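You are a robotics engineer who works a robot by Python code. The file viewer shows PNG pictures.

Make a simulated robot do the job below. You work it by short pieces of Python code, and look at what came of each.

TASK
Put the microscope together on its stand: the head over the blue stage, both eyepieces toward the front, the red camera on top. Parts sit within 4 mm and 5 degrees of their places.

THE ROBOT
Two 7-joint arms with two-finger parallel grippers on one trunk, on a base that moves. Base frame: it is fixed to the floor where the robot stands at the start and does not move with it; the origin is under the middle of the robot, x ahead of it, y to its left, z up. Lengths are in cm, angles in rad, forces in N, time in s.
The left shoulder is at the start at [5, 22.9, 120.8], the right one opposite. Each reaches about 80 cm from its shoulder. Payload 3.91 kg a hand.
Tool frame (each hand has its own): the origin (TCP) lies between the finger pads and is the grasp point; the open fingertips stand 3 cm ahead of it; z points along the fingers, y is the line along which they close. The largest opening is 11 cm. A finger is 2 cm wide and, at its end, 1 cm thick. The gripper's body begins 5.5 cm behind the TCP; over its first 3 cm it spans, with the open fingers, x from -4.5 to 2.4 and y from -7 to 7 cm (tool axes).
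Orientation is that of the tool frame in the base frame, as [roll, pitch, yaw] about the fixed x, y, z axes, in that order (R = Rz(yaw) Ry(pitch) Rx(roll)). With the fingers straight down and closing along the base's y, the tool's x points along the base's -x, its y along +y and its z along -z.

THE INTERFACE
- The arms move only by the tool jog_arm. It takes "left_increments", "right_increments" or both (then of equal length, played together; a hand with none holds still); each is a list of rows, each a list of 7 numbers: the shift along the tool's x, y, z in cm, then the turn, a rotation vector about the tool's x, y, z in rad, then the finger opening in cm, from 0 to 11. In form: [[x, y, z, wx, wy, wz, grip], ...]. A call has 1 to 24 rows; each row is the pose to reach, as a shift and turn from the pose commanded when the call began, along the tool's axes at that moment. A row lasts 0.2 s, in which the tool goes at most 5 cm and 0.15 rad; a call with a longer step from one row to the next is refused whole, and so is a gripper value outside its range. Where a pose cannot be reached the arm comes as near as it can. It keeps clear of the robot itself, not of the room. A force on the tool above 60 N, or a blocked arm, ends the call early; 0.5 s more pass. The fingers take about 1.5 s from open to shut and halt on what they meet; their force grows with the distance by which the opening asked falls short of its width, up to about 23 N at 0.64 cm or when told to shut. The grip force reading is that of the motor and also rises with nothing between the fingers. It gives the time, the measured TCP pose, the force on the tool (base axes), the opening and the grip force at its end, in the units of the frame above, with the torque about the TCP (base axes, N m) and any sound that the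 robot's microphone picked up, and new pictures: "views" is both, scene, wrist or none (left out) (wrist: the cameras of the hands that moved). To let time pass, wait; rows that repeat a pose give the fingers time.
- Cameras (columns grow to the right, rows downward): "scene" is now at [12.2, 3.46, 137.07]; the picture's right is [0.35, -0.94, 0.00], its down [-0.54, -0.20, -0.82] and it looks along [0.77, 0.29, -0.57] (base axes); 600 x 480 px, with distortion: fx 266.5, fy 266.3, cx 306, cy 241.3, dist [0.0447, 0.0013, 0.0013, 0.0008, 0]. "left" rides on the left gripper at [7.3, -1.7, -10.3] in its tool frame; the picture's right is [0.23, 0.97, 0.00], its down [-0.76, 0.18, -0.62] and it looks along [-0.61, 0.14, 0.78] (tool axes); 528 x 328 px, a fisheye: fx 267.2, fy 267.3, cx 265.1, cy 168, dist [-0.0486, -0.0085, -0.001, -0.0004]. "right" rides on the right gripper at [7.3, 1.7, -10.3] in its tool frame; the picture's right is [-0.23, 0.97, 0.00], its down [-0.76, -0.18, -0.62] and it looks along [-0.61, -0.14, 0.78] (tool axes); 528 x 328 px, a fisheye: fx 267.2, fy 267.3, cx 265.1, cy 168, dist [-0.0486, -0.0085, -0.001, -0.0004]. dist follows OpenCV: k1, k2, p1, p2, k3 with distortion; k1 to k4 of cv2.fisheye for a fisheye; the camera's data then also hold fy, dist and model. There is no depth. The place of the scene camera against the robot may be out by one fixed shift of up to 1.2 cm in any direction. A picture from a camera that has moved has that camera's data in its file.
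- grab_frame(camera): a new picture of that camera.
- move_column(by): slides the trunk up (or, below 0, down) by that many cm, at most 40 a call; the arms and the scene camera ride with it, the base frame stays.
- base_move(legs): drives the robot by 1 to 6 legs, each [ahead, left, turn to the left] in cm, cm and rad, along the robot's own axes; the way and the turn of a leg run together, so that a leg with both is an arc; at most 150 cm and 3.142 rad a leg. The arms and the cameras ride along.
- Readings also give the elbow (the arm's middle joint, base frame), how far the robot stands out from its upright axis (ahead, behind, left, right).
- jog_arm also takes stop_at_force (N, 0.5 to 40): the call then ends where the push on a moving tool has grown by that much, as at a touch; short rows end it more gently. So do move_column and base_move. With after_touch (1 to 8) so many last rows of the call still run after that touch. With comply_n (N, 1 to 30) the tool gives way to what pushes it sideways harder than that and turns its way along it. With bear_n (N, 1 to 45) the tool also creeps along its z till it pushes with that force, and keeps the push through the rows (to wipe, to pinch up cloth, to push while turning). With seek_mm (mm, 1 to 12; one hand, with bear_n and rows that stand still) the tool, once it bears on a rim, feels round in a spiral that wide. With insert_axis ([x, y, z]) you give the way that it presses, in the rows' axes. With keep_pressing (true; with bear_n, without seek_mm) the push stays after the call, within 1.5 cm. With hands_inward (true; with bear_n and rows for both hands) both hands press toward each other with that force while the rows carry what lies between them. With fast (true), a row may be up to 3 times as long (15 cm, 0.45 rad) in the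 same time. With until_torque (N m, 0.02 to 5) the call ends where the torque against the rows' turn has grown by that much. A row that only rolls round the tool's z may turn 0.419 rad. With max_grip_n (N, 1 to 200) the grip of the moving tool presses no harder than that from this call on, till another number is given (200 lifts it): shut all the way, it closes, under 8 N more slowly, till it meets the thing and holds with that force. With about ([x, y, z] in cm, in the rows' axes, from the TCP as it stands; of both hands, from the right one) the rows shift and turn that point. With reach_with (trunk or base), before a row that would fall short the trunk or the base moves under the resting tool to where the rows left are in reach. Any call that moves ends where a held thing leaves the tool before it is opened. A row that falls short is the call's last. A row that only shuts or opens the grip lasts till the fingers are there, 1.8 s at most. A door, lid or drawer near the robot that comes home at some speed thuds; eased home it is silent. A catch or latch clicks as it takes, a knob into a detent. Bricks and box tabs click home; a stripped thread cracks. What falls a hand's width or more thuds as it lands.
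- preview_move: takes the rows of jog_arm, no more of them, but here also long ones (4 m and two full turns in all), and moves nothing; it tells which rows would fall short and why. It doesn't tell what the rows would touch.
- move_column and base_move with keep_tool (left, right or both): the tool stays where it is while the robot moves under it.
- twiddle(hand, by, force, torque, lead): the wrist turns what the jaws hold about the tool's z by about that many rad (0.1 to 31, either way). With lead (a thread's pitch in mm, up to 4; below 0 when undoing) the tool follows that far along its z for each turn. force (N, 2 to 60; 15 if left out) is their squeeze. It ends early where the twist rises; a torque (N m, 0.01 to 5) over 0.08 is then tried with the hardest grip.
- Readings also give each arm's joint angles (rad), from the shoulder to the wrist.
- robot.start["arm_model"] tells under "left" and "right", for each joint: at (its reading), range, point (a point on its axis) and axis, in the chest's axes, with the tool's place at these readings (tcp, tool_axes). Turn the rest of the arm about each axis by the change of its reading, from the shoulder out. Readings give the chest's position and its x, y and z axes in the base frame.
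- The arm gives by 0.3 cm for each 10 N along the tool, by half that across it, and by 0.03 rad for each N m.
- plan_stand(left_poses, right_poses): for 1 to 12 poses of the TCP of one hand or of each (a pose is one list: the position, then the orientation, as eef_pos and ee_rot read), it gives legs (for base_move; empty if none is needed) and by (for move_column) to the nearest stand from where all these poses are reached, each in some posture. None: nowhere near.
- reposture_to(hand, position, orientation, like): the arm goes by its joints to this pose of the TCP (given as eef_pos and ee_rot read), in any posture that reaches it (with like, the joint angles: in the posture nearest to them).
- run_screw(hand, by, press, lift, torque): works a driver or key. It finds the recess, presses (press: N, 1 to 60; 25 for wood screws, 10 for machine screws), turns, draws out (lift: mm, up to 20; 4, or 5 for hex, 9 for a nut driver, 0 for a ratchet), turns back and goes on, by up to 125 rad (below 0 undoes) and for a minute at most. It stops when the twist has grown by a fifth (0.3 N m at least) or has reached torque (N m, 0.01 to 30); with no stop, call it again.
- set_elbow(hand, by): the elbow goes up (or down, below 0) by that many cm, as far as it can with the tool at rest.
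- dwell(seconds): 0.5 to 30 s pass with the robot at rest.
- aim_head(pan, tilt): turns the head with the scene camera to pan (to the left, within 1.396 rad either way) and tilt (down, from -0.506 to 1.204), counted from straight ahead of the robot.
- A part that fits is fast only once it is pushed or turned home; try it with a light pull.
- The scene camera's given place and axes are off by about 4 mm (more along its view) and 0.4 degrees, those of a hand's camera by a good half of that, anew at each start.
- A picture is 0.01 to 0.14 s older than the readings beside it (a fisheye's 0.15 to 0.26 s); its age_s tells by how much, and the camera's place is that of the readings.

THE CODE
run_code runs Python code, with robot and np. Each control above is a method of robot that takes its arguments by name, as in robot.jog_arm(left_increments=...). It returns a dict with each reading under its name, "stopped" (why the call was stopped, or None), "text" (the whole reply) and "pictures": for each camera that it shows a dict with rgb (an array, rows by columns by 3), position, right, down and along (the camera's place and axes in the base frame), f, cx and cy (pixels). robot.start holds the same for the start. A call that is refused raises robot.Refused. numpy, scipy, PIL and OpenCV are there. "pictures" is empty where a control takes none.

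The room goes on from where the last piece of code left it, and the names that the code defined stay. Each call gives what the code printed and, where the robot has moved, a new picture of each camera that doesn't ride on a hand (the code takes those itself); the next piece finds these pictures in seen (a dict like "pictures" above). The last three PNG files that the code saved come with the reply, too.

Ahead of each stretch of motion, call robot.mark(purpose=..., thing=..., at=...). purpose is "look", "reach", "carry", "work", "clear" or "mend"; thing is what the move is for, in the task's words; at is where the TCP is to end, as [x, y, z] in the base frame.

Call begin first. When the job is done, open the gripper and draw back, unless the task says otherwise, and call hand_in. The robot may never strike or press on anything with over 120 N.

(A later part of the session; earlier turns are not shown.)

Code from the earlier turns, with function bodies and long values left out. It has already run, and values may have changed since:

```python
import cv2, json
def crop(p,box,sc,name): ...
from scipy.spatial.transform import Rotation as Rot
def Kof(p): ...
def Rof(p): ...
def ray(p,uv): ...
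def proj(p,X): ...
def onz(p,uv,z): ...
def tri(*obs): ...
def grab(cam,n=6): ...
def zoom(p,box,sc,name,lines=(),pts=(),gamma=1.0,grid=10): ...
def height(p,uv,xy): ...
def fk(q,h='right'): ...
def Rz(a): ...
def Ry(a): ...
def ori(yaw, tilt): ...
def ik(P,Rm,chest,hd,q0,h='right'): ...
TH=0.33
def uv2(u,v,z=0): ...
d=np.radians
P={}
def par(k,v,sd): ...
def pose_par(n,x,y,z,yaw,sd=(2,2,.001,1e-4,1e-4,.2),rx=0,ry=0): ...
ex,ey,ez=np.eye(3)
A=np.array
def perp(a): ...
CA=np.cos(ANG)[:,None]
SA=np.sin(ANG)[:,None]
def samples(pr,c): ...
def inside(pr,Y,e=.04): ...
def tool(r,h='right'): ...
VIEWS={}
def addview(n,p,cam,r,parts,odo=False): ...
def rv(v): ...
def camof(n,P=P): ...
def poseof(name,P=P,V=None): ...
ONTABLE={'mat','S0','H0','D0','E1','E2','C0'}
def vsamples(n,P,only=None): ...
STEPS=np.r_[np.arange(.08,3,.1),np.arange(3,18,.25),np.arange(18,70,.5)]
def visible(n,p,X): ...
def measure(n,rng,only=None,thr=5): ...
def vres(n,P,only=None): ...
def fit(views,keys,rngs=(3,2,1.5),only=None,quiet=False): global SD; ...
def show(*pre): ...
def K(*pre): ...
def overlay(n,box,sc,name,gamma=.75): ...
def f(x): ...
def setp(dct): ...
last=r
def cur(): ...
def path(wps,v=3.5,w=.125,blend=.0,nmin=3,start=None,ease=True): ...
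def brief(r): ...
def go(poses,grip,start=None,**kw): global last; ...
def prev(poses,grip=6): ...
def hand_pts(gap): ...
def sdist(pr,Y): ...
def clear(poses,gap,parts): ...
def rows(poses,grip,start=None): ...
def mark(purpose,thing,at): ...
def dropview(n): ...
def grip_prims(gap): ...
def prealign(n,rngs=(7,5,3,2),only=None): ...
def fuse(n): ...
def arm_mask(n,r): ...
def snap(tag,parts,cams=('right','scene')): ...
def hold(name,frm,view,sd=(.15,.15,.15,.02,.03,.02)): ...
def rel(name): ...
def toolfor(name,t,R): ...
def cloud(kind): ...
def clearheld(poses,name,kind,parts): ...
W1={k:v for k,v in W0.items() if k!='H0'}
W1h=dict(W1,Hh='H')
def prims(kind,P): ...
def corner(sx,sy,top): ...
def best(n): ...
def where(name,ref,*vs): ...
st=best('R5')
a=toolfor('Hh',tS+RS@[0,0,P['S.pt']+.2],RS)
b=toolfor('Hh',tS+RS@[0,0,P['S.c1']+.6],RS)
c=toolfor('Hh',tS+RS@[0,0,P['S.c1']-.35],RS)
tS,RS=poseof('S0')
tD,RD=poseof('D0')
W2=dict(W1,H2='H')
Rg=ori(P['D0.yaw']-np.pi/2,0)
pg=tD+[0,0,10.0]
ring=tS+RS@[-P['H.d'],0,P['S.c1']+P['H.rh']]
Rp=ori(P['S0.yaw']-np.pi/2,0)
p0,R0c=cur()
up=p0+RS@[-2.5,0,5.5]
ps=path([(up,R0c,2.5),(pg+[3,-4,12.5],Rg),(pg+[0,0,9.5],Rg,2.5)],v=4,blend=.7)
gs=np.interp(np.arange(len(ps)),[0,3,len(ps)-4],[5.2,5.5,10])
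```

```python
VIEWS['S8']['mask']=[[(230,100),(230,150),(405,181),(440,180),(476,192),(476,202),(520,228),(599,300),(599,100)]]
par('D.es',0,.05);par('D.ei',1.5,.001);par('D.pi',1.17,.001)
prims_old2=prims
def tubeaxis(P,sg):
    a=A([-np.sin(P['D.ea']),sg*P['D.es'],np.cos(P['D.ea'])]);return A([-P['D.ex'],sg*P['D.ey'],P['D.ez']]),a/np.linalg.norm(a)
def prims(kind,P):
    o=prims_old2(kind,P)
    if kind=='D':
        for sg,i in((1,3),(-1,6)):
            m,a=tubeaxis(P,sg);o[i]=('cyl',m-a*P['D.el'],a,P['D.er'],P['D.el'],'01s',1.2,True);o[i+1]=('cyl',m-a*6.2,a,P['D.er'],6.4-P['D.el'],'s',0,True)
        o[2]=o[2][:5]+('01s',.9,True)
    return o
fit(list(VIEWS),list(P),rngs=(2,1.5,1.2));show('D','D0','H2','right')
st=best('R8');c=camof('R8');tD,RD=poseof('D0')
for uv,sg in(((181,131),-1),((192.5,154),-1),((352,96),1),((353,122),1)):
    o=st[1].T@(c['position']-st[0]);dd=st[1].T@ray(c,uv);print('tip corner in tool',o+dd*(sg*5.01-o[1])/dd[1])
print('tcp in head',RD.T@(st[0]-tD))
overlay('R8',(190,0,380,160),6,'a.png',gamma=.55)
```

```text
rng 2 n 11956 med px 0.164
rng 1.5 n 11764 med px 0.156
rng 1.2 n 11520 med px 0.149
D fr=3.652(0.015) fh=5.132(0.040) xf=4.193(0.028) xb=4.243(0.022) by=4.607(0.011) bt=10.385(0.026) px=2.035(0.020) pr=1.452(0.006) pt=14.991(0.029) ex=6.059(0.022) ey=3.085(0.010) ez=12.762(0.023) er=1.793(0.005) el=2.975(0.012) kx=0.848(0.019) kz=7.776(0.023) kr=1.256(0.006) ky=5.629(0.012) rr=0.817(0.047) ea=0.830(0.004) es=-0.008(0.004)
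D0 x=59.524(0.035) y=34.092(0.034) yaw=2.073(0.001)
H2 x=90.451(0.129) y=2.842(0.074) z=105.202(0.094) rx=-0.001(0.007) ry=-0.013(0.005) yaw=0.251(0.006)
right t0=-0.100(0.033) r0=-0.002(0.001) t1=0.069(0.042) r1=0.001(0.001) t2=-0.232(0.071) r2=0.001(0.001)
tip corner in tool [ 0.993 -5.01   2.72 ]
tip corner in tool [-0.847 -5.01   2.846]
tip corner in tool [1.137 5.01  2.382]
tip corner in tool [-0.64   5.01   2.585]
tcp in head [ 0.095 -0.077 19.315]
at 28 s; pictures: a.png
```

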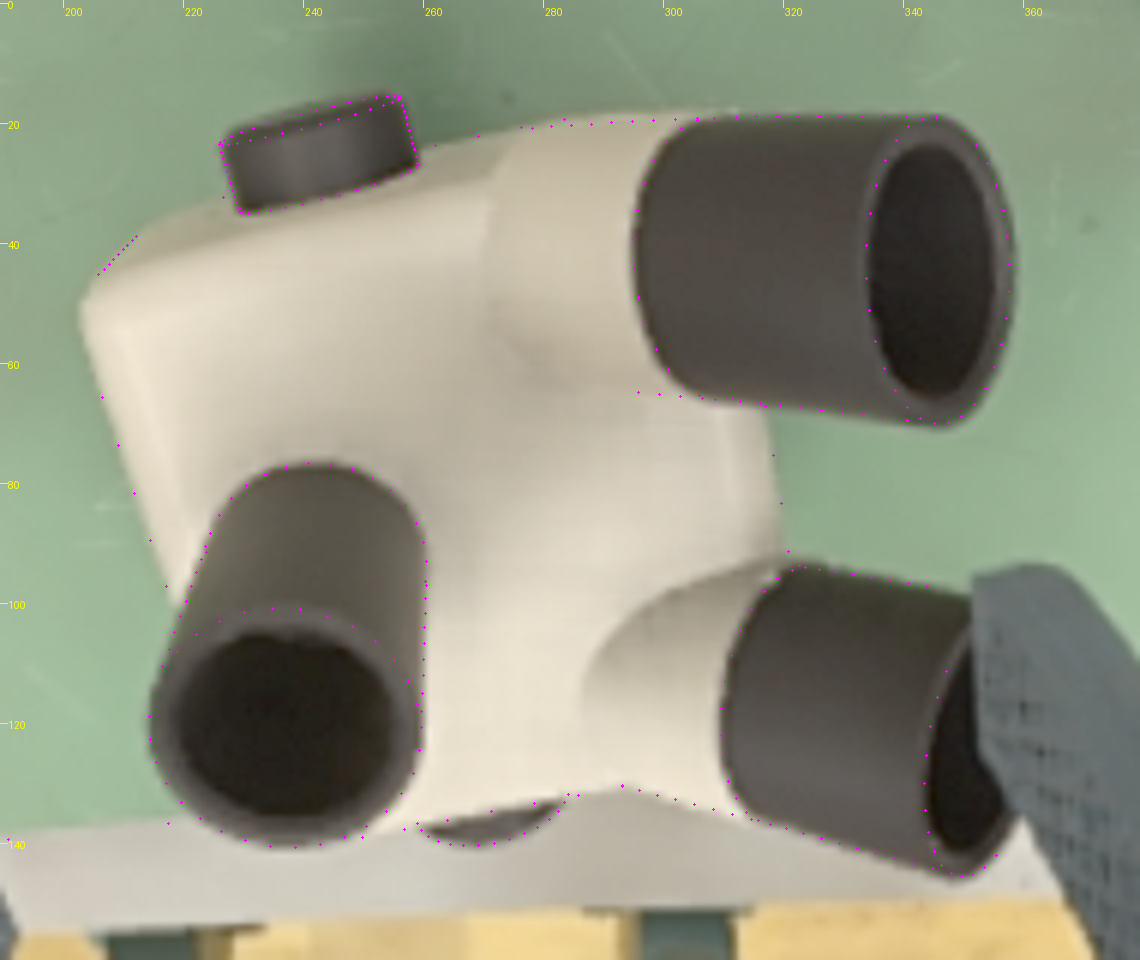

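```python
samples_old=samples
def samples(pr,c):
    X,Tn,V=samples_old(pr,c);X=[X];Tn=[Tn];V=[V]
    for q in pr:
        if q[0]=='cyl' and 'm' in q[5]:
            _,p,a,r,L,use,ri,solid=q;u,v=perp(a);nn=CA*u+SA*v;w=c-(p+a*L);w=w-a*(w@a);f=(nn@w-r)/np.linalg.norm(w)
            for rad,ok in((r,f<0),(ri,f>.4)): X.append(p+a*L+rad*nn);Tn.append(-SA*u+CA*v);V.append(ok)
    return np.vstack(X),np.vstack(Tn),np.concatenate(V)
par('D.es',0,.001)
def prims(kind,P):
    o=prims_old2(kind,P)
    if kind=='D':
        for sg,i in((1,3),(-1,6)):
            m,a=tubeaxis(P,sg);o[i]=('cyl',m-a*P['D.el'],a,P['D.er'],P['D.el'],'0ms',P['D.er']*.854,True);o[i+1]=('cyl',m-a*6.2,a,P['D.er'],6.4-P['D.el'],'s',0,True)
        o[2]=o[2][:5]+('0ms',P['D.pr']*.812,True)
    return o
fit(list(VIEWS),list(P),rngs=(2.5,1.5,1.2),quiet=True);show('D','D0','right','zt')
st=best('R8');tD,RD=poseof('D0');Rg=ori(P['D0.yaw']-np.pi/2,0);pg=tD+RD@[.02,0,10.0]
ps=path([(pg+[0,0,8.5],Rg,1.2),(pg,Rg,1.5)],start=st)
mark('reach','microscope head',pg)
go(ps+[ps[-1]],[10]*len(ps)+[0],st)
pose_par('D1',P['D0.x'],P['D0.y'],0,P['D0.yaw'],sd=(.15,.15,.001,1e-4,1e-4,.02));ONTABLE.add('D1')
W3={k:v for k,v in W2.items() if k!='D0'}
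snap('9',dict(W3,D1='D'),('right',));overlay('R9',(0,0,528,328),2.4,'a.png',gamma=.6)
```

```text
D fr=3.651(0.015) fh=5.133(0.040) xf=4.193(0.028) xb=4.246(0.022) by=4.610(0.011) bt=10.396(0.026) px=2.035(0.020) pr=1.460(0.006) pt=14.946(0.026) ex=6.007(0.021) ey=3.099(0.007) ez=12.776(0.023) er=1.797(0.005) el=2.925(0.012) kx=0.847(0.019) kz=7.780(0.023) kr=1.256(0.006) ky=5.634(0.012) rr=0.826(0.046) ea=0.811(0.004)
D0 x=59.514(0.035) y=34.092(0.034) yaw=2.072(0.001)
right t0=-0.092(0.033) r0=-0.002(0.001) t1=0.074(0.041) r1=0.001(0.001) t2=-0.236(0.071) r2=0.001(0.001)
zt zt=90.380(0.082)
{'stopped': None, 'time': 31.4, 'eef_pos': [59.57, 34.28, 100.85], 'ee_rot': [-3.139, -0.002, 0.504], 'contact_force': [-0.5, 2.5, 0.4], 'ft_torque': [-0.03, 0.02, -0.01], 'finger_gap': 8.39, 'grasp_force': 23.0, 'joint angles': [1.616, 0.278, -1.672, 1.353, -1.508, 1.492, 0.897], 'elbow': [52.64, 5.0, 122.16], "right joints allow a turn about the tool's z of": [2.094, -3.84], 'chest position': [9.47, 21.38, 120.81]}
["right joints allow a turn about the tool's z of: [2.094, -3.84]"]
  err [0.065 0.171 0.077] [ 0.003 -0.001  0.003]
at 31 s; pictures: scene, a.png
```

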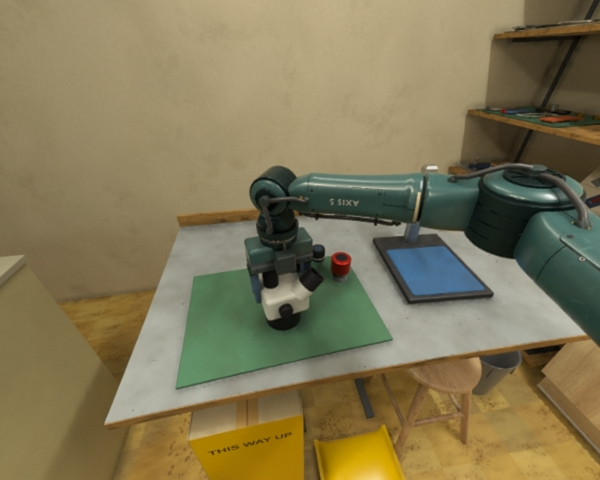

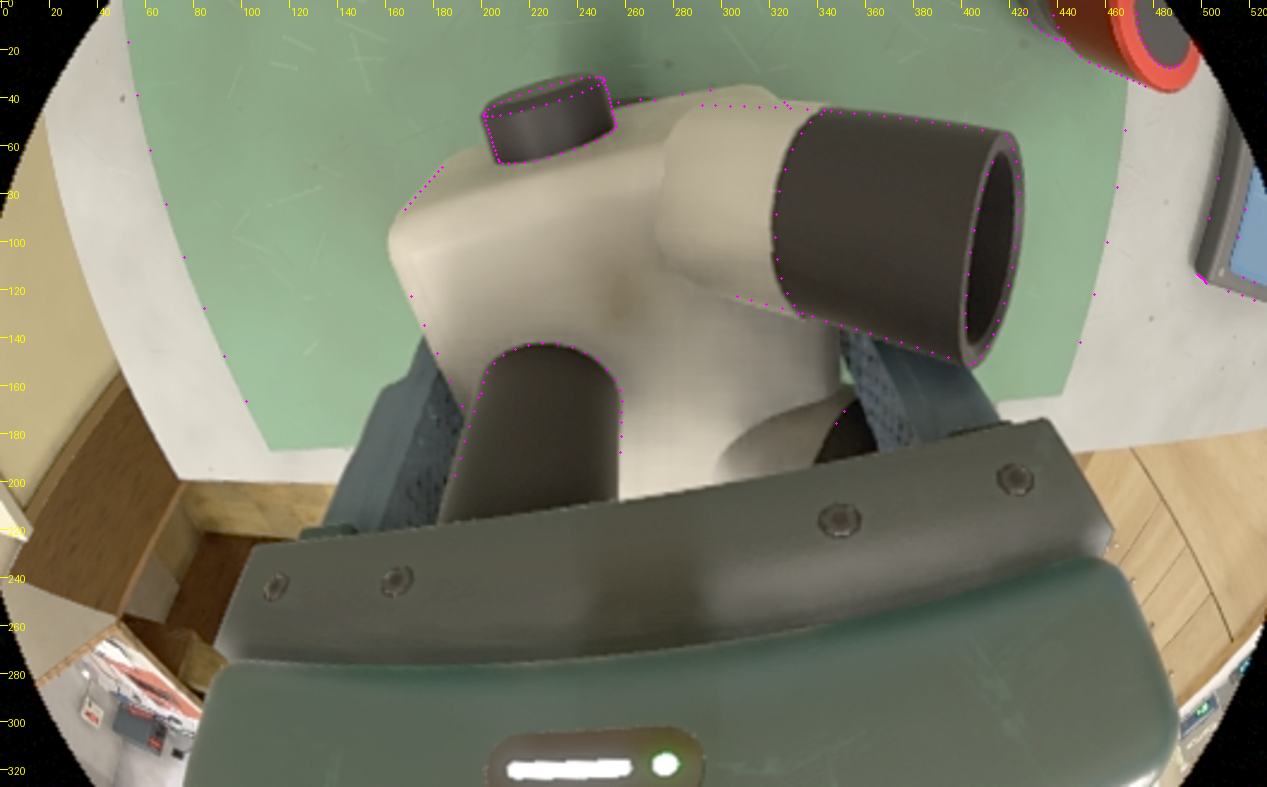

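```python
fit(list(VIEWS),list(P),rngs=(2.5,1.5,1.2),quiet=True);show('D','D1','right','zt')
hold('Dh','D1','R9');print(rel('Dh'))
tS,RS=poseof('S0');tH,RH=poseof('H2');ring=tH+RH@[-P['H.d'],0,P['H.rh']]
mark('carry','microscope head',toolfor('Dh',ring-[0,0,P['D.fh']],RS)[0])
last=robot.move_column(by=6);brief(last)
W3h=dict(W3,Dh='D');snap('10',W3h);fit(list(VIEWS),list(P),rngs=(3,1.5,1.2),quiet=True);show('Dh','H2')
overlay('R10',(100,0,460,240),3,'a.png',gamma=.6);overlay('S10',(220,190,360,360),6,'b.png',gamma=.6)
st=best('R10')
b=toolfor('Dh',ring+RS@[-4,12,2.5],Rz(P['S0.yaw']+.45));c=toolfor('Dh',ring+RS@[0,0,1.8],RS);e=toolfor('Dh',ring+RS@[0,0,1.0],RS)
ps=path([(st[0]+[1,-2,7],Rz(-.2)@st[1]),b,c+(2.5,),e+(.8,)],v=3,w=.11,blend=.8,start=st);print(len(ps));clear(ps,8.4,W3);clearheld(ps,'Dh','D',W3);prev(ps,0)
```

```text
D fr=3.652(0.015) fh=5.160(0.037) xf=4.184(0.027) xb=4.244(0.022) by=4.600(0.010) bt=10.392(0.024) px=2.032(0.019) pr=1.462(0.005) pt=14.949(0.026) ex=6.010(0.021) ey=3.101(0.007) ez=12.779(0.023) er=1.801(0.005) el=2.927(0.010) kx=0.844(0.019) kz=7.780(0.022) kr=1.258(0.005) ky=5.623(0.011) rr=0.773(0.039) ea=0.812(0.004)
D1 x=59.523(0.039) y=34.101(0.046) yaw=2.079(0.003)
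right t0=-0.087(0.032) r0=-0.002(0.001) t1=0.073(0.039) r1=0.001(0.001) t2=-0.227(0.062) r2=0.002(0.001)
zt zt=90.369(0.074)
(array([-0.09 ,  0.104, 10.048]), array([[-0.003, -1.   ,  0.002],
       [-1.   ,  0.003, -0.002],
       [ 0.002, -0.002, -1.   ]]))
{'stopped': None, 'time': 32.7, 'eef_pos': [59.59, 34.07, 106.66], 'ee_rot': [-3.139, 0.002, 0.504], 'contact_force': [-0.5, 0.3, -10.7], 'ft_torque': [0.04, -0.01, -0.01], 'finger_gap': 8.39, 'grasp_force': 23.3, 'joint angles': [1.618, 0.279, -1.677, 1.353, -1.504, 1.489, 0.895], 'elbow': [52.54, 4.74, 127.99], 'chest position': [9.61, 21.39, 126.77]}
Dh x=0.055(0.041) y=-0.019(0.044) z=0.032(0.056) rx=-0.000(0.003) ry=-0.003(0.003) yaw=-0.002(0.002)
H2 x=90.453(0.129) y=2.836(0.073) z=105.221(0.085) rx=-0.001(0.007) ry=-0.013(0.005) yaw=0.251(0.006)
21
clearance body,fingers {'S0': [10.54, 5.16], 'E1': [20.28, 15.26], 'E2': [18.07, 11.79], 'C0': [18.66, 12.91], 'H2': [13.27, 5.94], 'mat': 14.23}
held clearance {'S0': 5.78, 'E1': 12.14, 'E2': 5.24, 'C0': 9.31, 'H2': 0.82}
every row is in reach
at 33 s; pictures: scene, a.png, b.png
```

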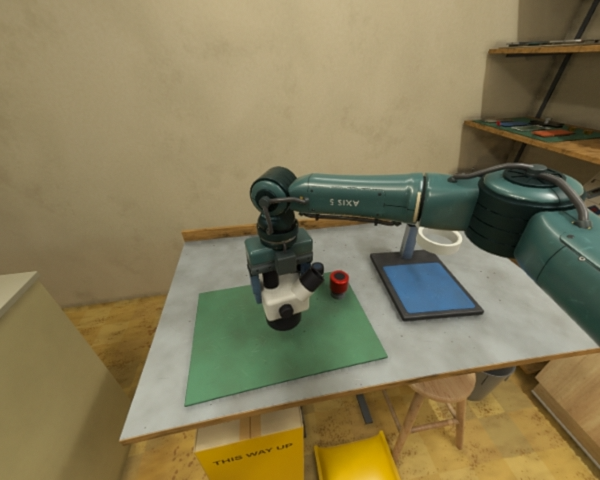

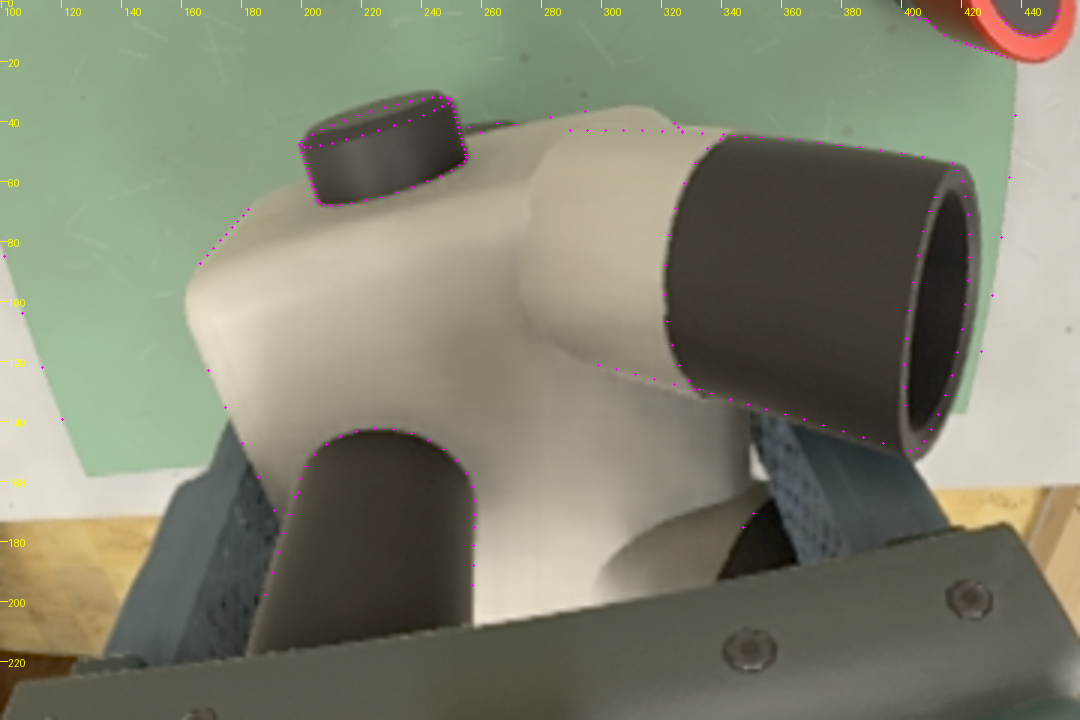

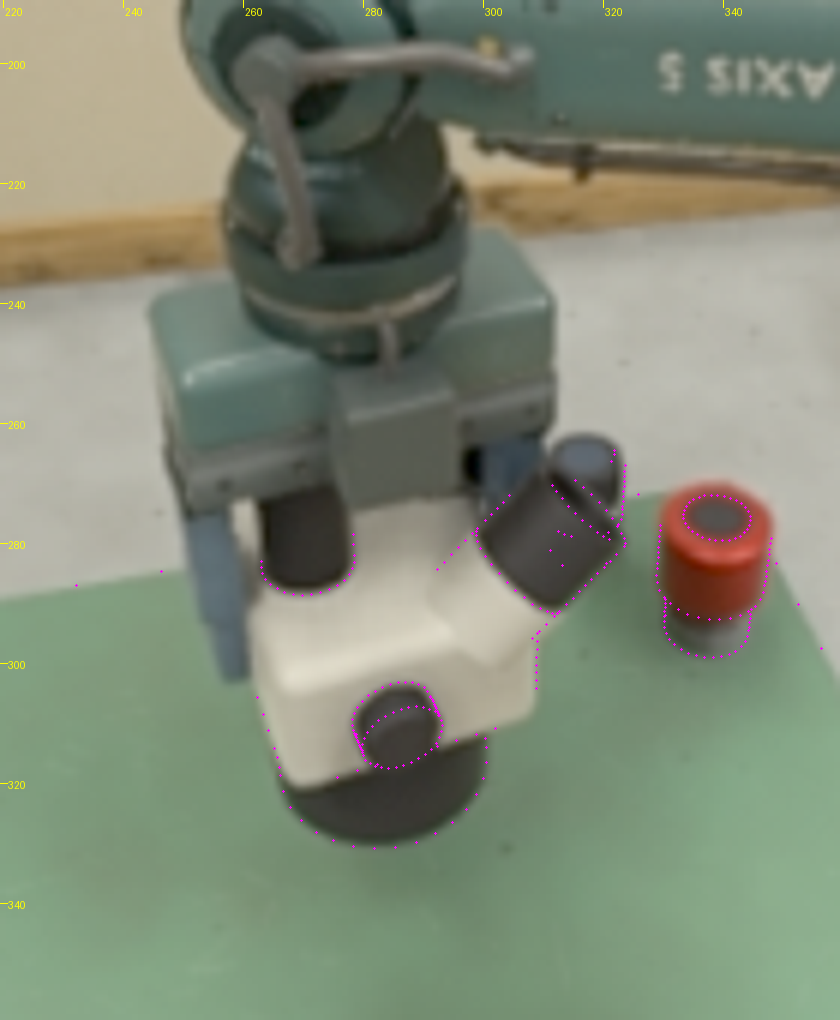

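```python
go(ps,0,st)
snap('11',W3h);fit(list(VIEWS),list(P),rngs=(3,1.5,1.2),quiet=True);show('Dh','H2');where('Dh','H2','R11','S11');print(P['H.d'],P['H.rh'])
overlay('R11',(60,0,460,240),3,'a.png',gamma=.6);overlay('S11',(390,140,530,280),7,'b.png',gamma=.6)
```

```text
{'stopped': None, 'time': 37.9, 'eef_pos': [79.58, -0.14, 118.79], 'ee_rot': [3.141, -0.008, -1.325], 'contact_force': [0.2, -0.7, -10.3], 'ft_torque': [-0.02, -0.05, 0.0], 'finger_gap': 8.39, 'grasp_force': 22.9, 'joint angles': [1.81, 0.677, -1.676, 0.675, -1.496, 1.744, 1.653], 'elbow': [51.11, -7.56, 132.41], "right joints allow a turn about the tool's z of": [1.222, -4.538], 'chest position': [9.51, 21.28, 126.62]}
["right joints allow a turn about the tool's z of: [1.222, -4.538]"]
  err [-0.106 -0.166  0.224] [-0.006 -0.002 -0.005]
Dh x=0.056(0.035) y=0.007(0.029) z=0.054(0.051) rx=0.004(0.002) ry=-0.002(0.002) yaw=-0.004(0.002)
H2 x=90.448(0.040) y=2.861(0.042) z=105.221(0.059) rx=0.001(0.005) ry=-0.014(0.003) yaw=0.250(0.003)
R11 [-11.287  -0.18    3.684] [-0.003  0.016 -0.005]
S11 [-11.276  -0.194   3.733] [-0.003  0.015 -0.006]
11.1518783021379 2.4978723652830754
at 38 s; pictures: scene, a.png, b.png
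```

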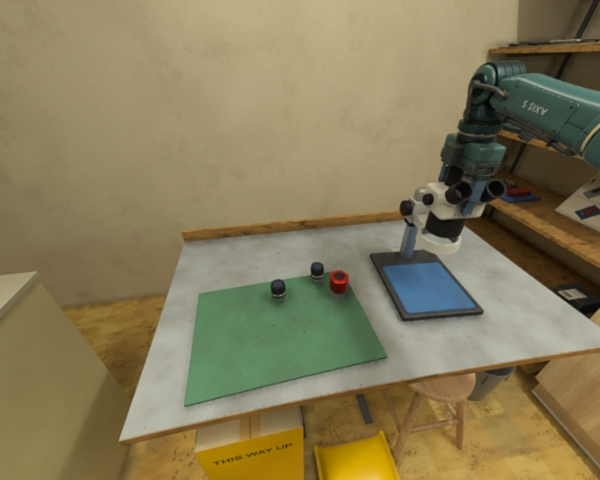

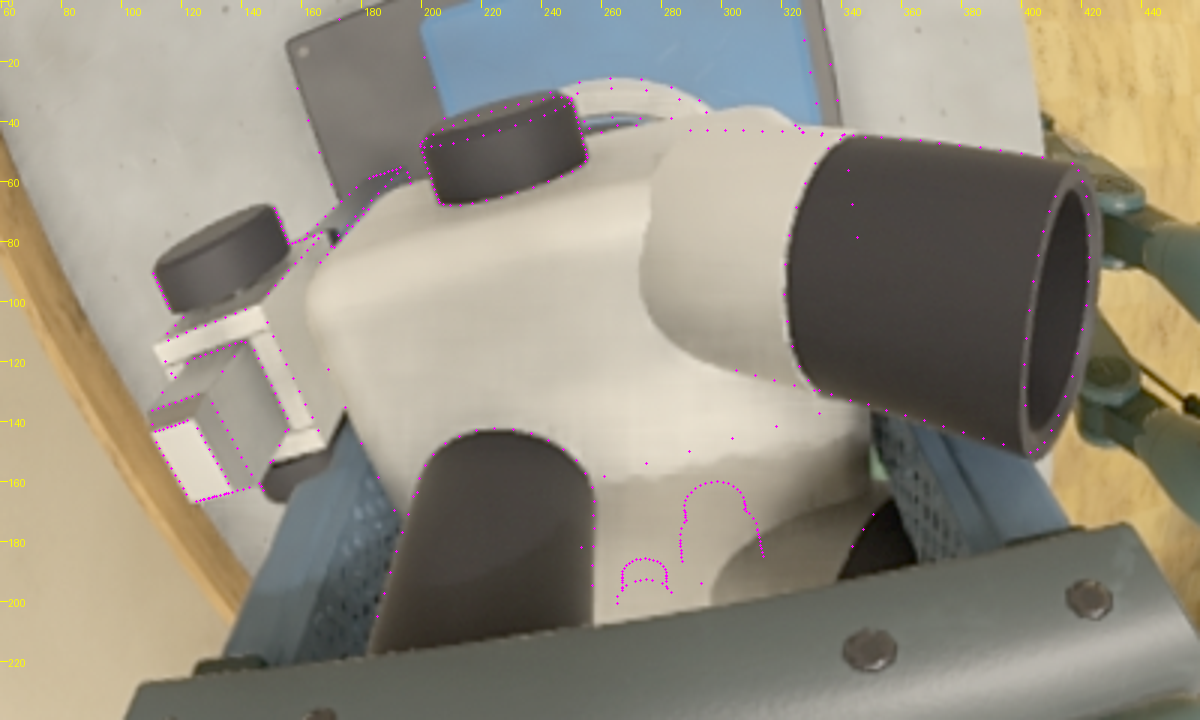

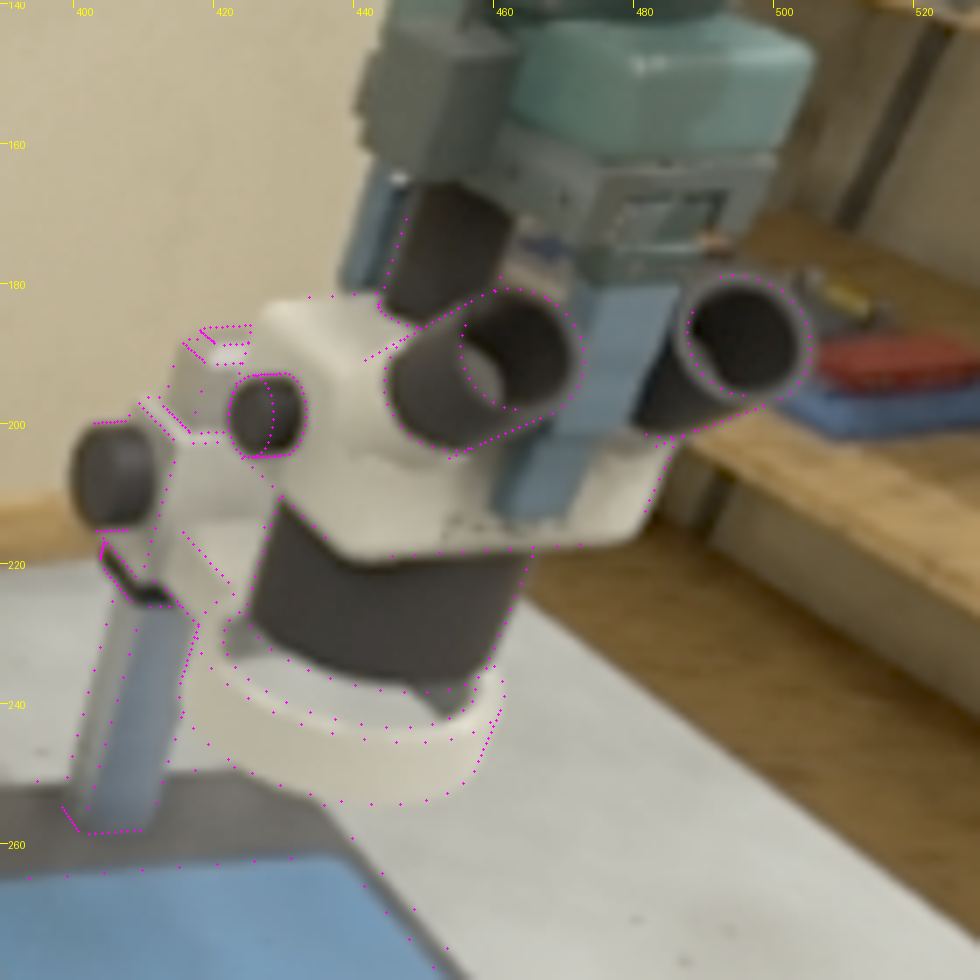

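```python
def visible(n,p,X):
    V=VIEWS[n];w=p['position']-X;dist=np.linalg.norm(w,axis=1);w/=dist[:,None]
    Y=X[:,None]+w[:,None]*np.minimum(STEPS[None],dist[:,None])[...,None];m=np.zeros(len(X),bool)
    for name,kind in V['parts'].items():
        if kind=='M':continue
        t,R=poseof(name,P,V);Z=(Y-t)@R;near=(np.abs(Z[...,0])<{'S':23,'H':17,'D':9}.get(kind,3))&(np.abs(Z[...,1])<(11 if kind=='S' else 6))&(Z[...,2]>-1)&(Z[...,2]<25)
        mm=np.zeros(near.shape,bool);mm[near]=inside(prims(kind,P),Z[near]);m|=mm.any(1)
    for h,(tp,tR,gap) in V['tools'].items():
        Z=(Y-tp)@tR;near=(np.abs(Z[...,0])<5)&(np.abs(Z[...,1])<8);mm=np.zeros(near.shape,bool);mm[near]=inside(grip_prims(gap),Z[near],-.1);m|=mm.any(1)
    uv=proj(p,X);H,W=p['rgb'].shape[:2]
    ok=~m&(uv[:,0]>3)&(uv[:,0]<W-4)&(uv[:,1]>3)&(uv[:,1]<H-4)&(-w@p['along']>.3)
    if p['model']=='fisheye': ok&=np.hypot(uv[:,0]-265,uv[:,1]-168)<268
    for poly in V.get('mask',[]): ok&=A([cv2.pointPolygonTest(A(poly,np.float32),(float(a),float(b)),False)<0 for a,b in uv])
    return ok
tH,RH=poseof('H2');st=best('R11');RT=Rz(P['S0.yaw']-P['H2.yaw'])@RH
f_=lambda h:toolfor('Dh',tH+RH@[-P['H.d'],0,P['H.rh']+h],RT)
ps=path([f_(.6)+(.3,),f_(-.4)+(.3,),f_(-4.6)+(.5,),f_(-5.9)+(.3,)],start=st,ease=False);print(len(ps))
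go(ps,0,st,stop_at_force=13)
snap('12',W3h);where('Dh','H2','R12','S12')
overlay('R12',(60,0,460,240),3,'a.png',gamma=.6);overlay('S12',(380,150,520,290),7,'b.png',gamma=.6)
```

```text
19
{'stopped': None, 'time': 41.9, 'eef_pos': [79.43, 0.21, 112.41], 'ee_rot': [-3.124, 0.001, -1.318], 'contact_force': [2.6, -0.6, 2.5], 'ft_torque': [-0.17, 0.13, 0.0], 'finger_gap': 8.39, 'grasp_force': 22.6, 'joint angles': [1.716, 0.744, -1.714, 0.805, -1.466, 1.593, 1.705], 'elbow': [50.59, -9.51, 129.98], "right joints allow a turn about the tool's z of": [1.222, -4.712], 'chest position': [9.44, 21.22, 126.8]}
["right joints allow a turn about the tool's z of: [1.222, -4.712]"]
  err [-0.178  0.169  0.753] [ 0.007 -0.001 -0.   ]
R12 [-11.275   0.234  -2.618] [ 0.006 -0.003  0.002]
S12 [-11.242   0.269  -2.647] [ 0.006 -0.003  0.001]
at 42 s; pictures: scene, a.png, b.png
```

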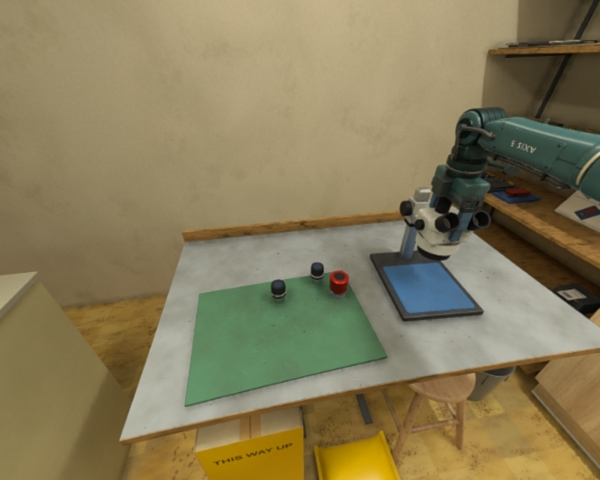

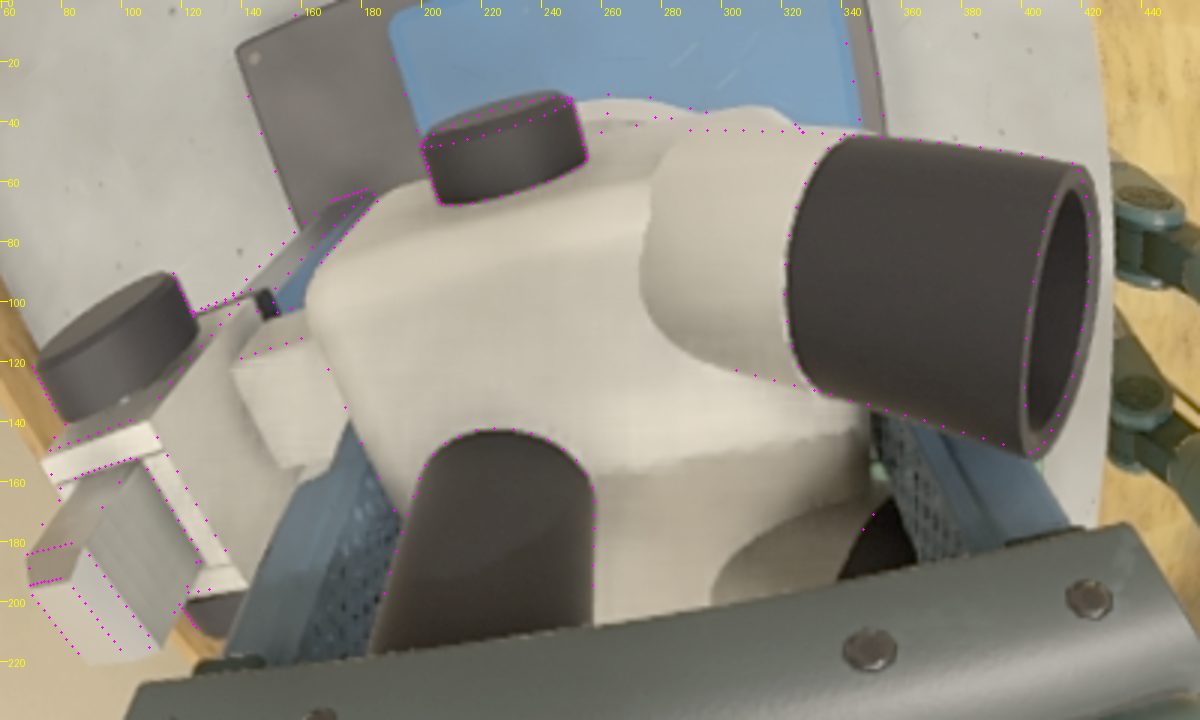

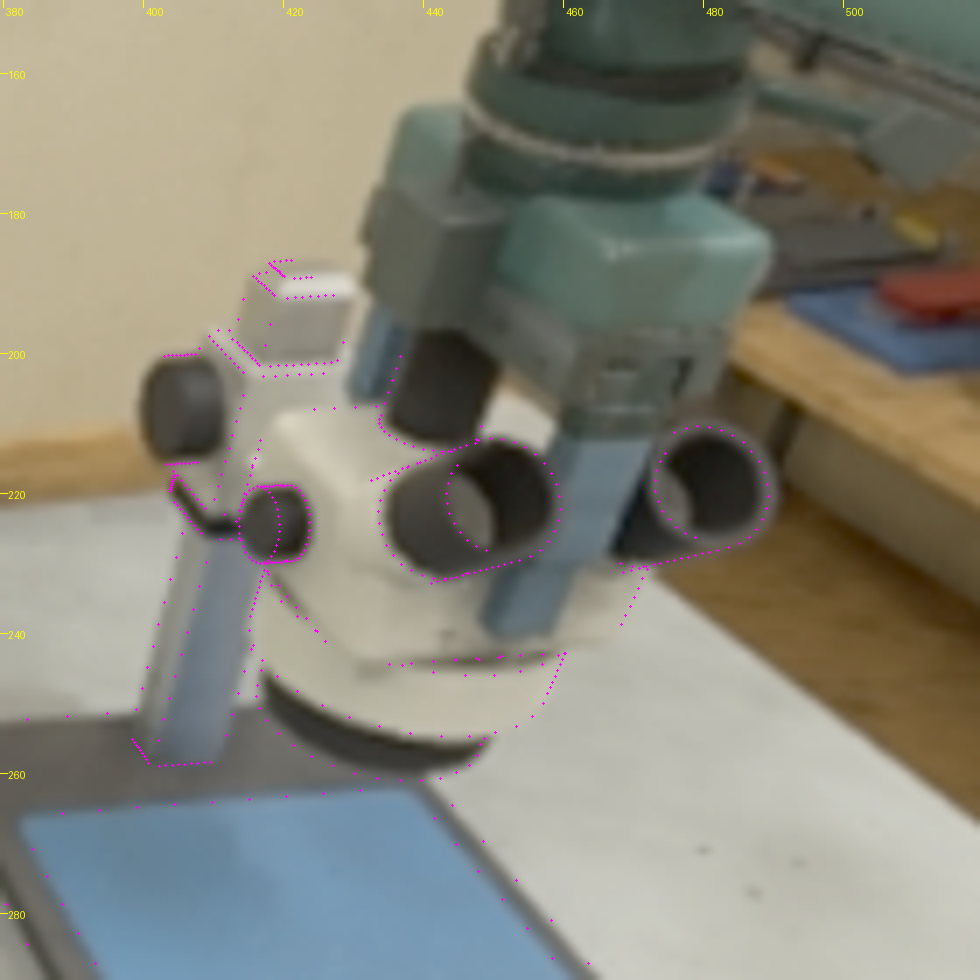

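```python
pose_par('H3',P['H2.x'],P['H2.y'],P['H2.z'],P['H2.yaw'],sd=(.06,.06,.06,.008,.008,.02),ry=P['H2.ry'])
for v in('R12','S12'): VIEWS[v]['parts'].pop('H2');VIEWS[v]['parts']['H3']='H'
fit(list(VIEWS),list(P),rngs=(3,2,1.2),quiet=True);show('H3');where('Dh','H3','R12','S12');where('Dh','S0','R12')
def place(name,frm,view,sd):
    t,R=poseof(frm,P,VIEWS[view]);y=np.arctan2(R[1,0],R[0,0]);w=Rot.from_matrix(Rz(-y)@R).as_rotvec();pose_par(name,*t,y,sd=sd,rx=w[0],ry=w[1])
place('D2','Dh','R12',(.2,.2,.15,.015,.015,.02))
W4=dict(mat='M',S0='S',H3='H',D2='D',E1='E',E2='E',C0='C')
st=best('R12');p0,R0c=st;ET=d(20)
def epgrasp(n,yaw): return poseof(n)[0]+Rz(yaw)@[-.55,0,5.85],ori(yaw,ET)
pg,Rg=epgrasp('E2',d(25))
st2=(p0+[0,0,.1],R0c)
ps=path([(p0+[0,0,9.7],R0c,2.),(p0+[-3,10,9.7],Rz(.35)@R0c),(pg+[0,-2,13],Rg),(pg+[0,0,6],Rg,2.5)],v=4,w=.135,blend=.6,start=st2);print(len(ps))
gs=np.interp(np.arange(len(ps)),[0,9,len(ps)-4],[10,10,6]);clear(ps,10,W4);clear(ps[4:],10,W4);clear([(pg,Rg)],6,W4);prev(ps)
```

```text
H3 x=90.444(0.033) y=2.905(0.033) z=105.243(0.041) rx=-0.000(0.004) ry=-0.013(0.004) yaw=0.250(0.003)
R12 [-11.188   0.126  -2.661] [ 0.006 -0.005  0.   ]
S12 [-11.225   0.21   -2.663] [ 0.007 -0.004  0.001]
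R12 [-11.169   0.145  12.025] [ 0.006 -0.017 -0.002]
23
clearance body,fingers {'S0': [6.26, 3.6], 'H3': [8.45, 2.87], 'D2': [1.6, 0.27], 'E1': [12.84, 5.6], 'E2': [10.86, 4.5], 'C0': [11.81, 7.57], 'mat': 8.69}
clearance body,fingers {'S0': [12.9, 5.84], 'H3': [15.73, 7.69], 'D2': [9.13, 1.8], 'E1': [12.84, 5.6], 'E2': [10.86, 4.5], 'C0': [11.81, 7.57], 'mat': 8.69}
clearance body,fingers {'S0': [23.16, 24.43], 'H3': [27.31, 29.28], 'D2': [26.42, 29.1], 'E1': [7.81, 5.7], 'E2': [5.22, 1.21], 'C0': [7.97, 8.27], 'mat': 2.69}
every row is in reach
at 42 s; pictures: scene
```

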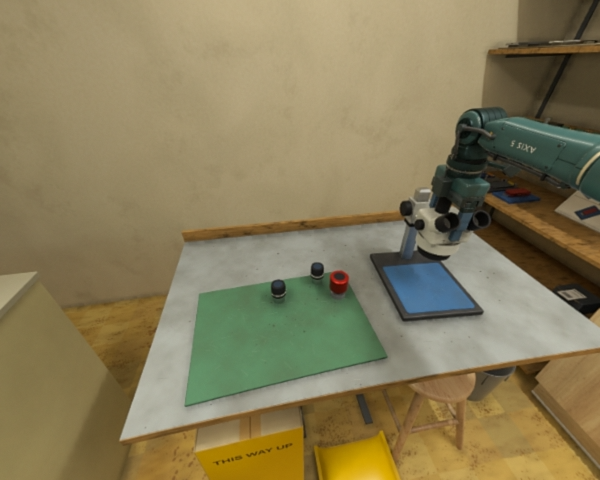

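```python
mark('clear','microscope head',p0+[0,0,9.7])
go([(p0+[0,0,.6],R0c)]*2,[9,10],st)
p1,R1c=cur()
ps=path([(p0+[0,0,9.7],R0c,2.),(p0+[-3,10,9.7],Rz(.35)@R0c),(pg+[0,-2,13],Rg),(pg+[0,0,6],Rg,2.5)],v=4,w=.135,blend=.6)
gs=np.interp(np.arange(len(ps)),[0,9,len(ps)-4],[10,10,6])
mark('reach','eyepiece',pg)
go(ps,gs)
snap('13',W4);fit(list(VIEWS),list(P),rngs=(3,2,1.2),quiet=True);show('E','E1','E2','C','C0','D2','H3','zt','mt')
overlay('R13',(180,20,460,220),4.4,'a.png',gamma=.6);overlay('S13',(250,150,520,330),4,'b.png',gamma=.6)
```

```text
{'stopped': None, 'time': 43.2, 'eef_pos': [79.57, -0.02, 112.52], 'ee_rot': [-3.124, 0.001, -1.318], 'contact_force': [-0.2, 0.1, -0.2], 'ft_torque': [0.04, 0.03, 0.0], 'finger_gap': 9.97, 'grasp_force': 0.1, 'joint angles': [1.714, 0.744, -1.714, 0.801, -1.466, 1.593, 1.702], 'elbow': [50.69, -9.31, 129.92], "right joints allow a turn about the tool's z of": [1.222, -4.712], 'chest position': [9.42, 21.22, 126.78]}
["right joints allow a turn about the tool's z of: [1.222, -4.712]"]
  err [ 0.089 -0.17  -0.492] [0.001 0.    0.001]
{'stopped': None, 'time': 48.1, 'eef_pos': [68.79, 37.52, 102.41], 'ee_rot': [3.141, -0.35, 0.437], 'contact_force': [-1.0, 0.4, -0.1], 'ft_torque': [-0.01, -0.04, -0.03], 'finger_gap': 5.95, 'grasp_force': 0.1, 'joint angles': [1.546, 0.204, -1.759, 1.141, -1.792, 1.159, 0.913], 'elbow': [52.42, 7.27, 125.63], "right joints allow a turn about the tool's z of": [2.094, -3.84], 'chest position': [9.42, 21.23, 126.83]}
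["right joints allow a turn about the tool's z of: [2.094, -3.84]"]
  err [-0.042  0.247 -0.265] [-0.    -0.001  0.   ]
E br=1.442(0.011) bh=2.344(0.023) r=1.788(0.006) t=5.864(0.020) lr=1.335(0.011)
E1 x=77.323(0.024) y=28.502(0.025)
E2 x=69.329(0.025) y=37.508(0.027)
C br=1.847(0.016) bh=2.753(0.036) r=2.305(0.009) t=6.372(0.024) lr=1.385(0.010)
C0 x=73.232(0.023) y=22.631(0.022)
D2 x=79.605(0.200) y=0.270(0.200) z=102.439(0.150) rx=0.006(0.015) ry=-0.017(0.015) yaw=0.250(0.020)
H3 x=90.449(0.033) y=2.906(0.033) z=105.243(0.041) rx=0.000(0.004) ry=-0.013(0.004) yaw=0.250(0.003)
zt zt=90.410(0.049)
mt mt=0.418(0.032)
at 48 s; pictures: scene, a.png, b.png
```

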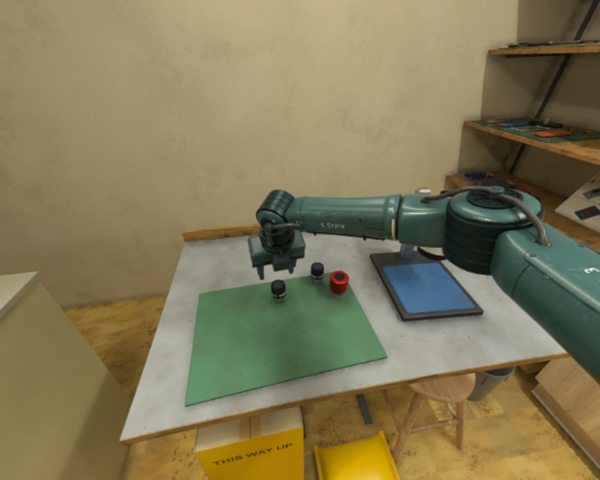

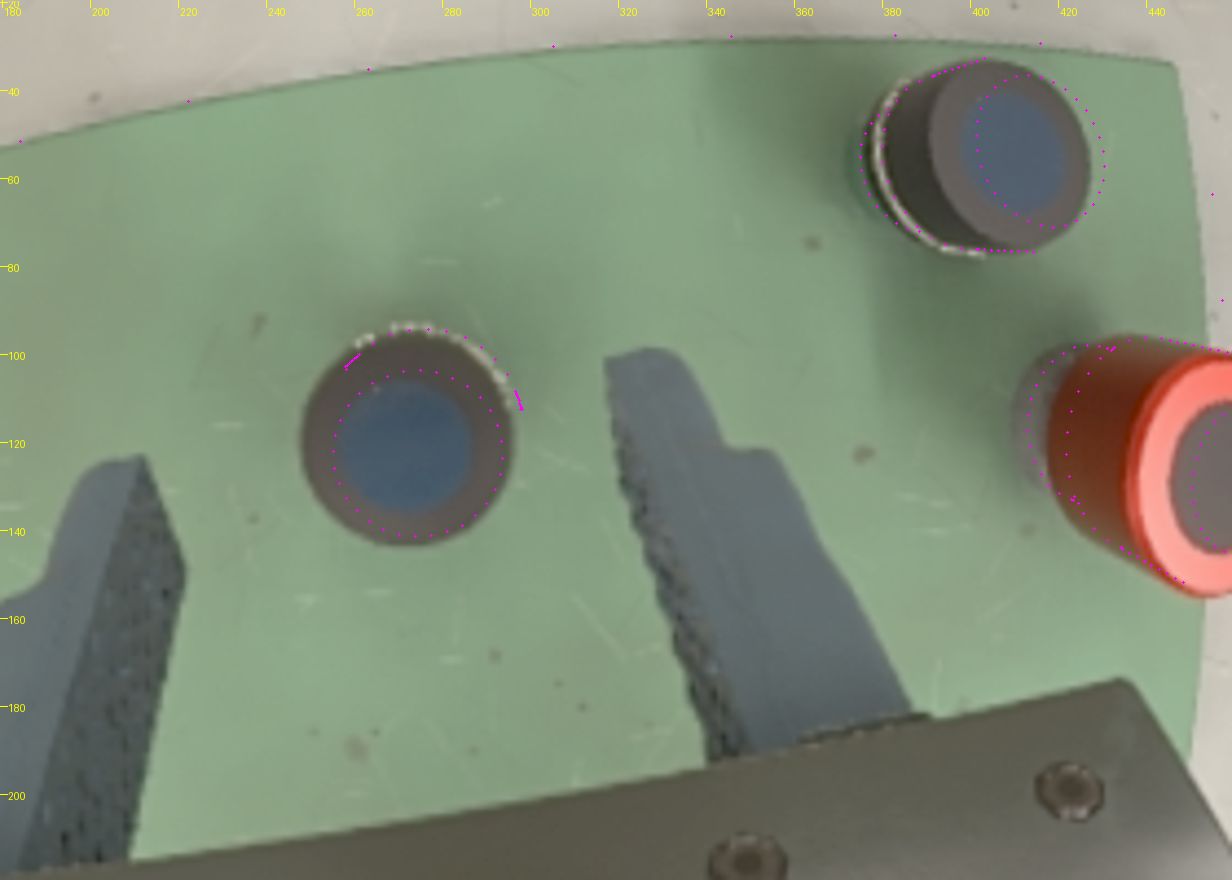

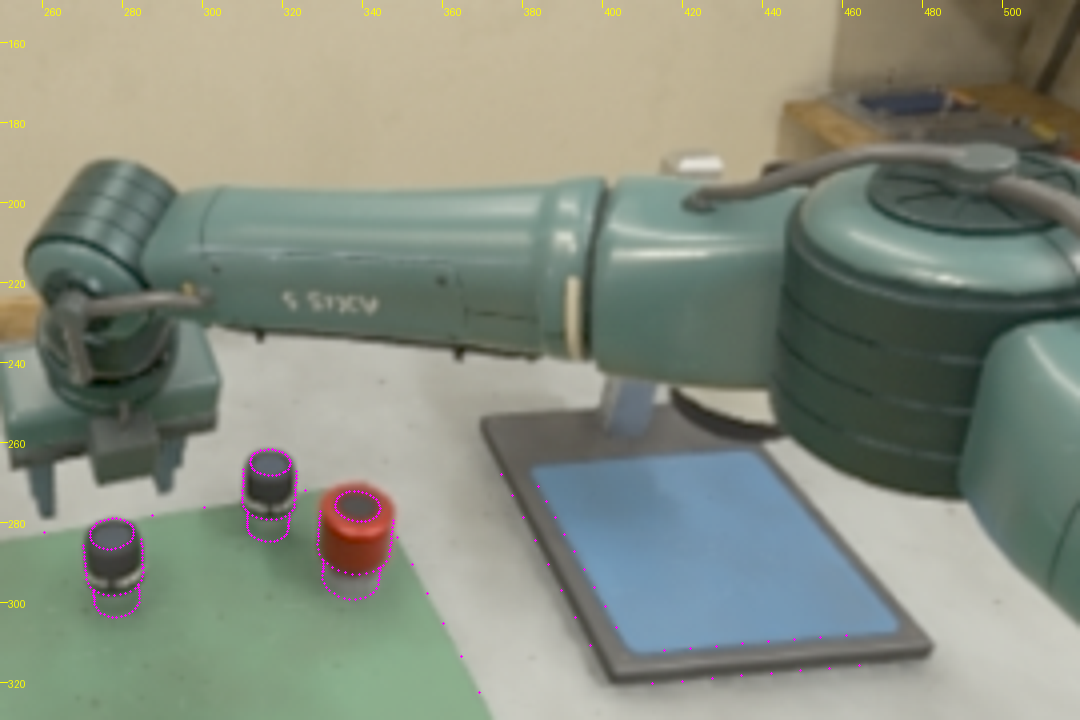

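```python
prims_old3=prims
par('E.lr',1.08,.05);par('E.t',5.55,.2);par('E.rt',1.72,.08);par('E.r',1.75,.08);par('C.rt',2.25,.1)
def prims(kind,P):
    if kind in'EC':
        g=lambda k:P[kind+'.'+k];e=.08 if kind=='E' else .25;z=lambda h:A([0,0,h],float)
        return [('cyl',z(0),ez,g('br'),g('bh'),'0s',0,True),('cyl',z(g('bh')),ez,g('r'),g('t')-g('bh')-e-.1,'0s',0,True),('cyl',z(g('t')-e-.1),ez,g('rt'),.1,'o',0,True),('cyl',z(g('t')-e),ez,g('lr'),e,'n',0,True)]
    return prims_old3(kind,P)
samples_old2=samples
def samples(pr,c):
    X,Tn,V=samples_old2(pr,c);X=[X];Tn=[Tn];V=[V]
    for q in pr:
        if q[0]=='cyl' and q[5] in('o','n'):
            _,p,a,r,L,use,ri,solid=q;u,v=perp(a);nn=CA*u+SA*v;w=c-(p+a*L)
            X.append(p+a*L+r*nn);Tn.append(-SA*u+CA*v);V.append(nn@w<r if use=='o' else np.full(len(nn),np.linalg.norm(w)<32))
    return np.vstack(X),np.vstack(Tn),np.concatenate(V)
prealign('R13',(5,3,2))
fit(list(VIEWS),list(P),rngs=(3,2,1.2),quiet=True);show('E','E1','E2','C','C0','vR13','zt','mt','right')
overlay('R13',(180,20,500,220),4,'a.png',gamma=.6);overlay('R2',(360,0,528,110),6,'b.png',gamma=.6)
```

```text
vR13 t0=-0.021(0.058) r0=0.000(0.001) t1=-0.269(0.032) r1=0.000(0.003) t2=0.399(0.027) r2=0.002(0.001)
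E br=1.450(0.011) bh=2.347(0.022) r=1.795(0.006) t=5.636(0.022) lr=1.099(0.015) rt=1.678(0.012)
E1 x=77.341(0.024) y=28.529(0.025)
E2 x=69.344(0.025) y=37.542(0.026)
C br=1.861(0.015) bh=2.759(0.034) r=2.327(0.008) t=6.405(0.028) lr=1.445(0.013) rt=2.360(0.015)
C0 x=73.259(0.023) y=22.644(0.022)
vR13 t0=0.004(0.033) r0=-0.007(0.001) t1=-0.148(0.030) r1=-0.001(0.001) t2=0.159(0.033) r2=0.000(0.001)
zt zt=90.390(0.049)
mt mt=0.401(0.031)
right t0=-0.130(0.023) r0=-0.002(0.001) t1=0.074(0.024) r1=0.001(0.001) t2=-0.293(0.041) r2=0.002(0.001)
at 48 s; pictures: a.png, b.png
```

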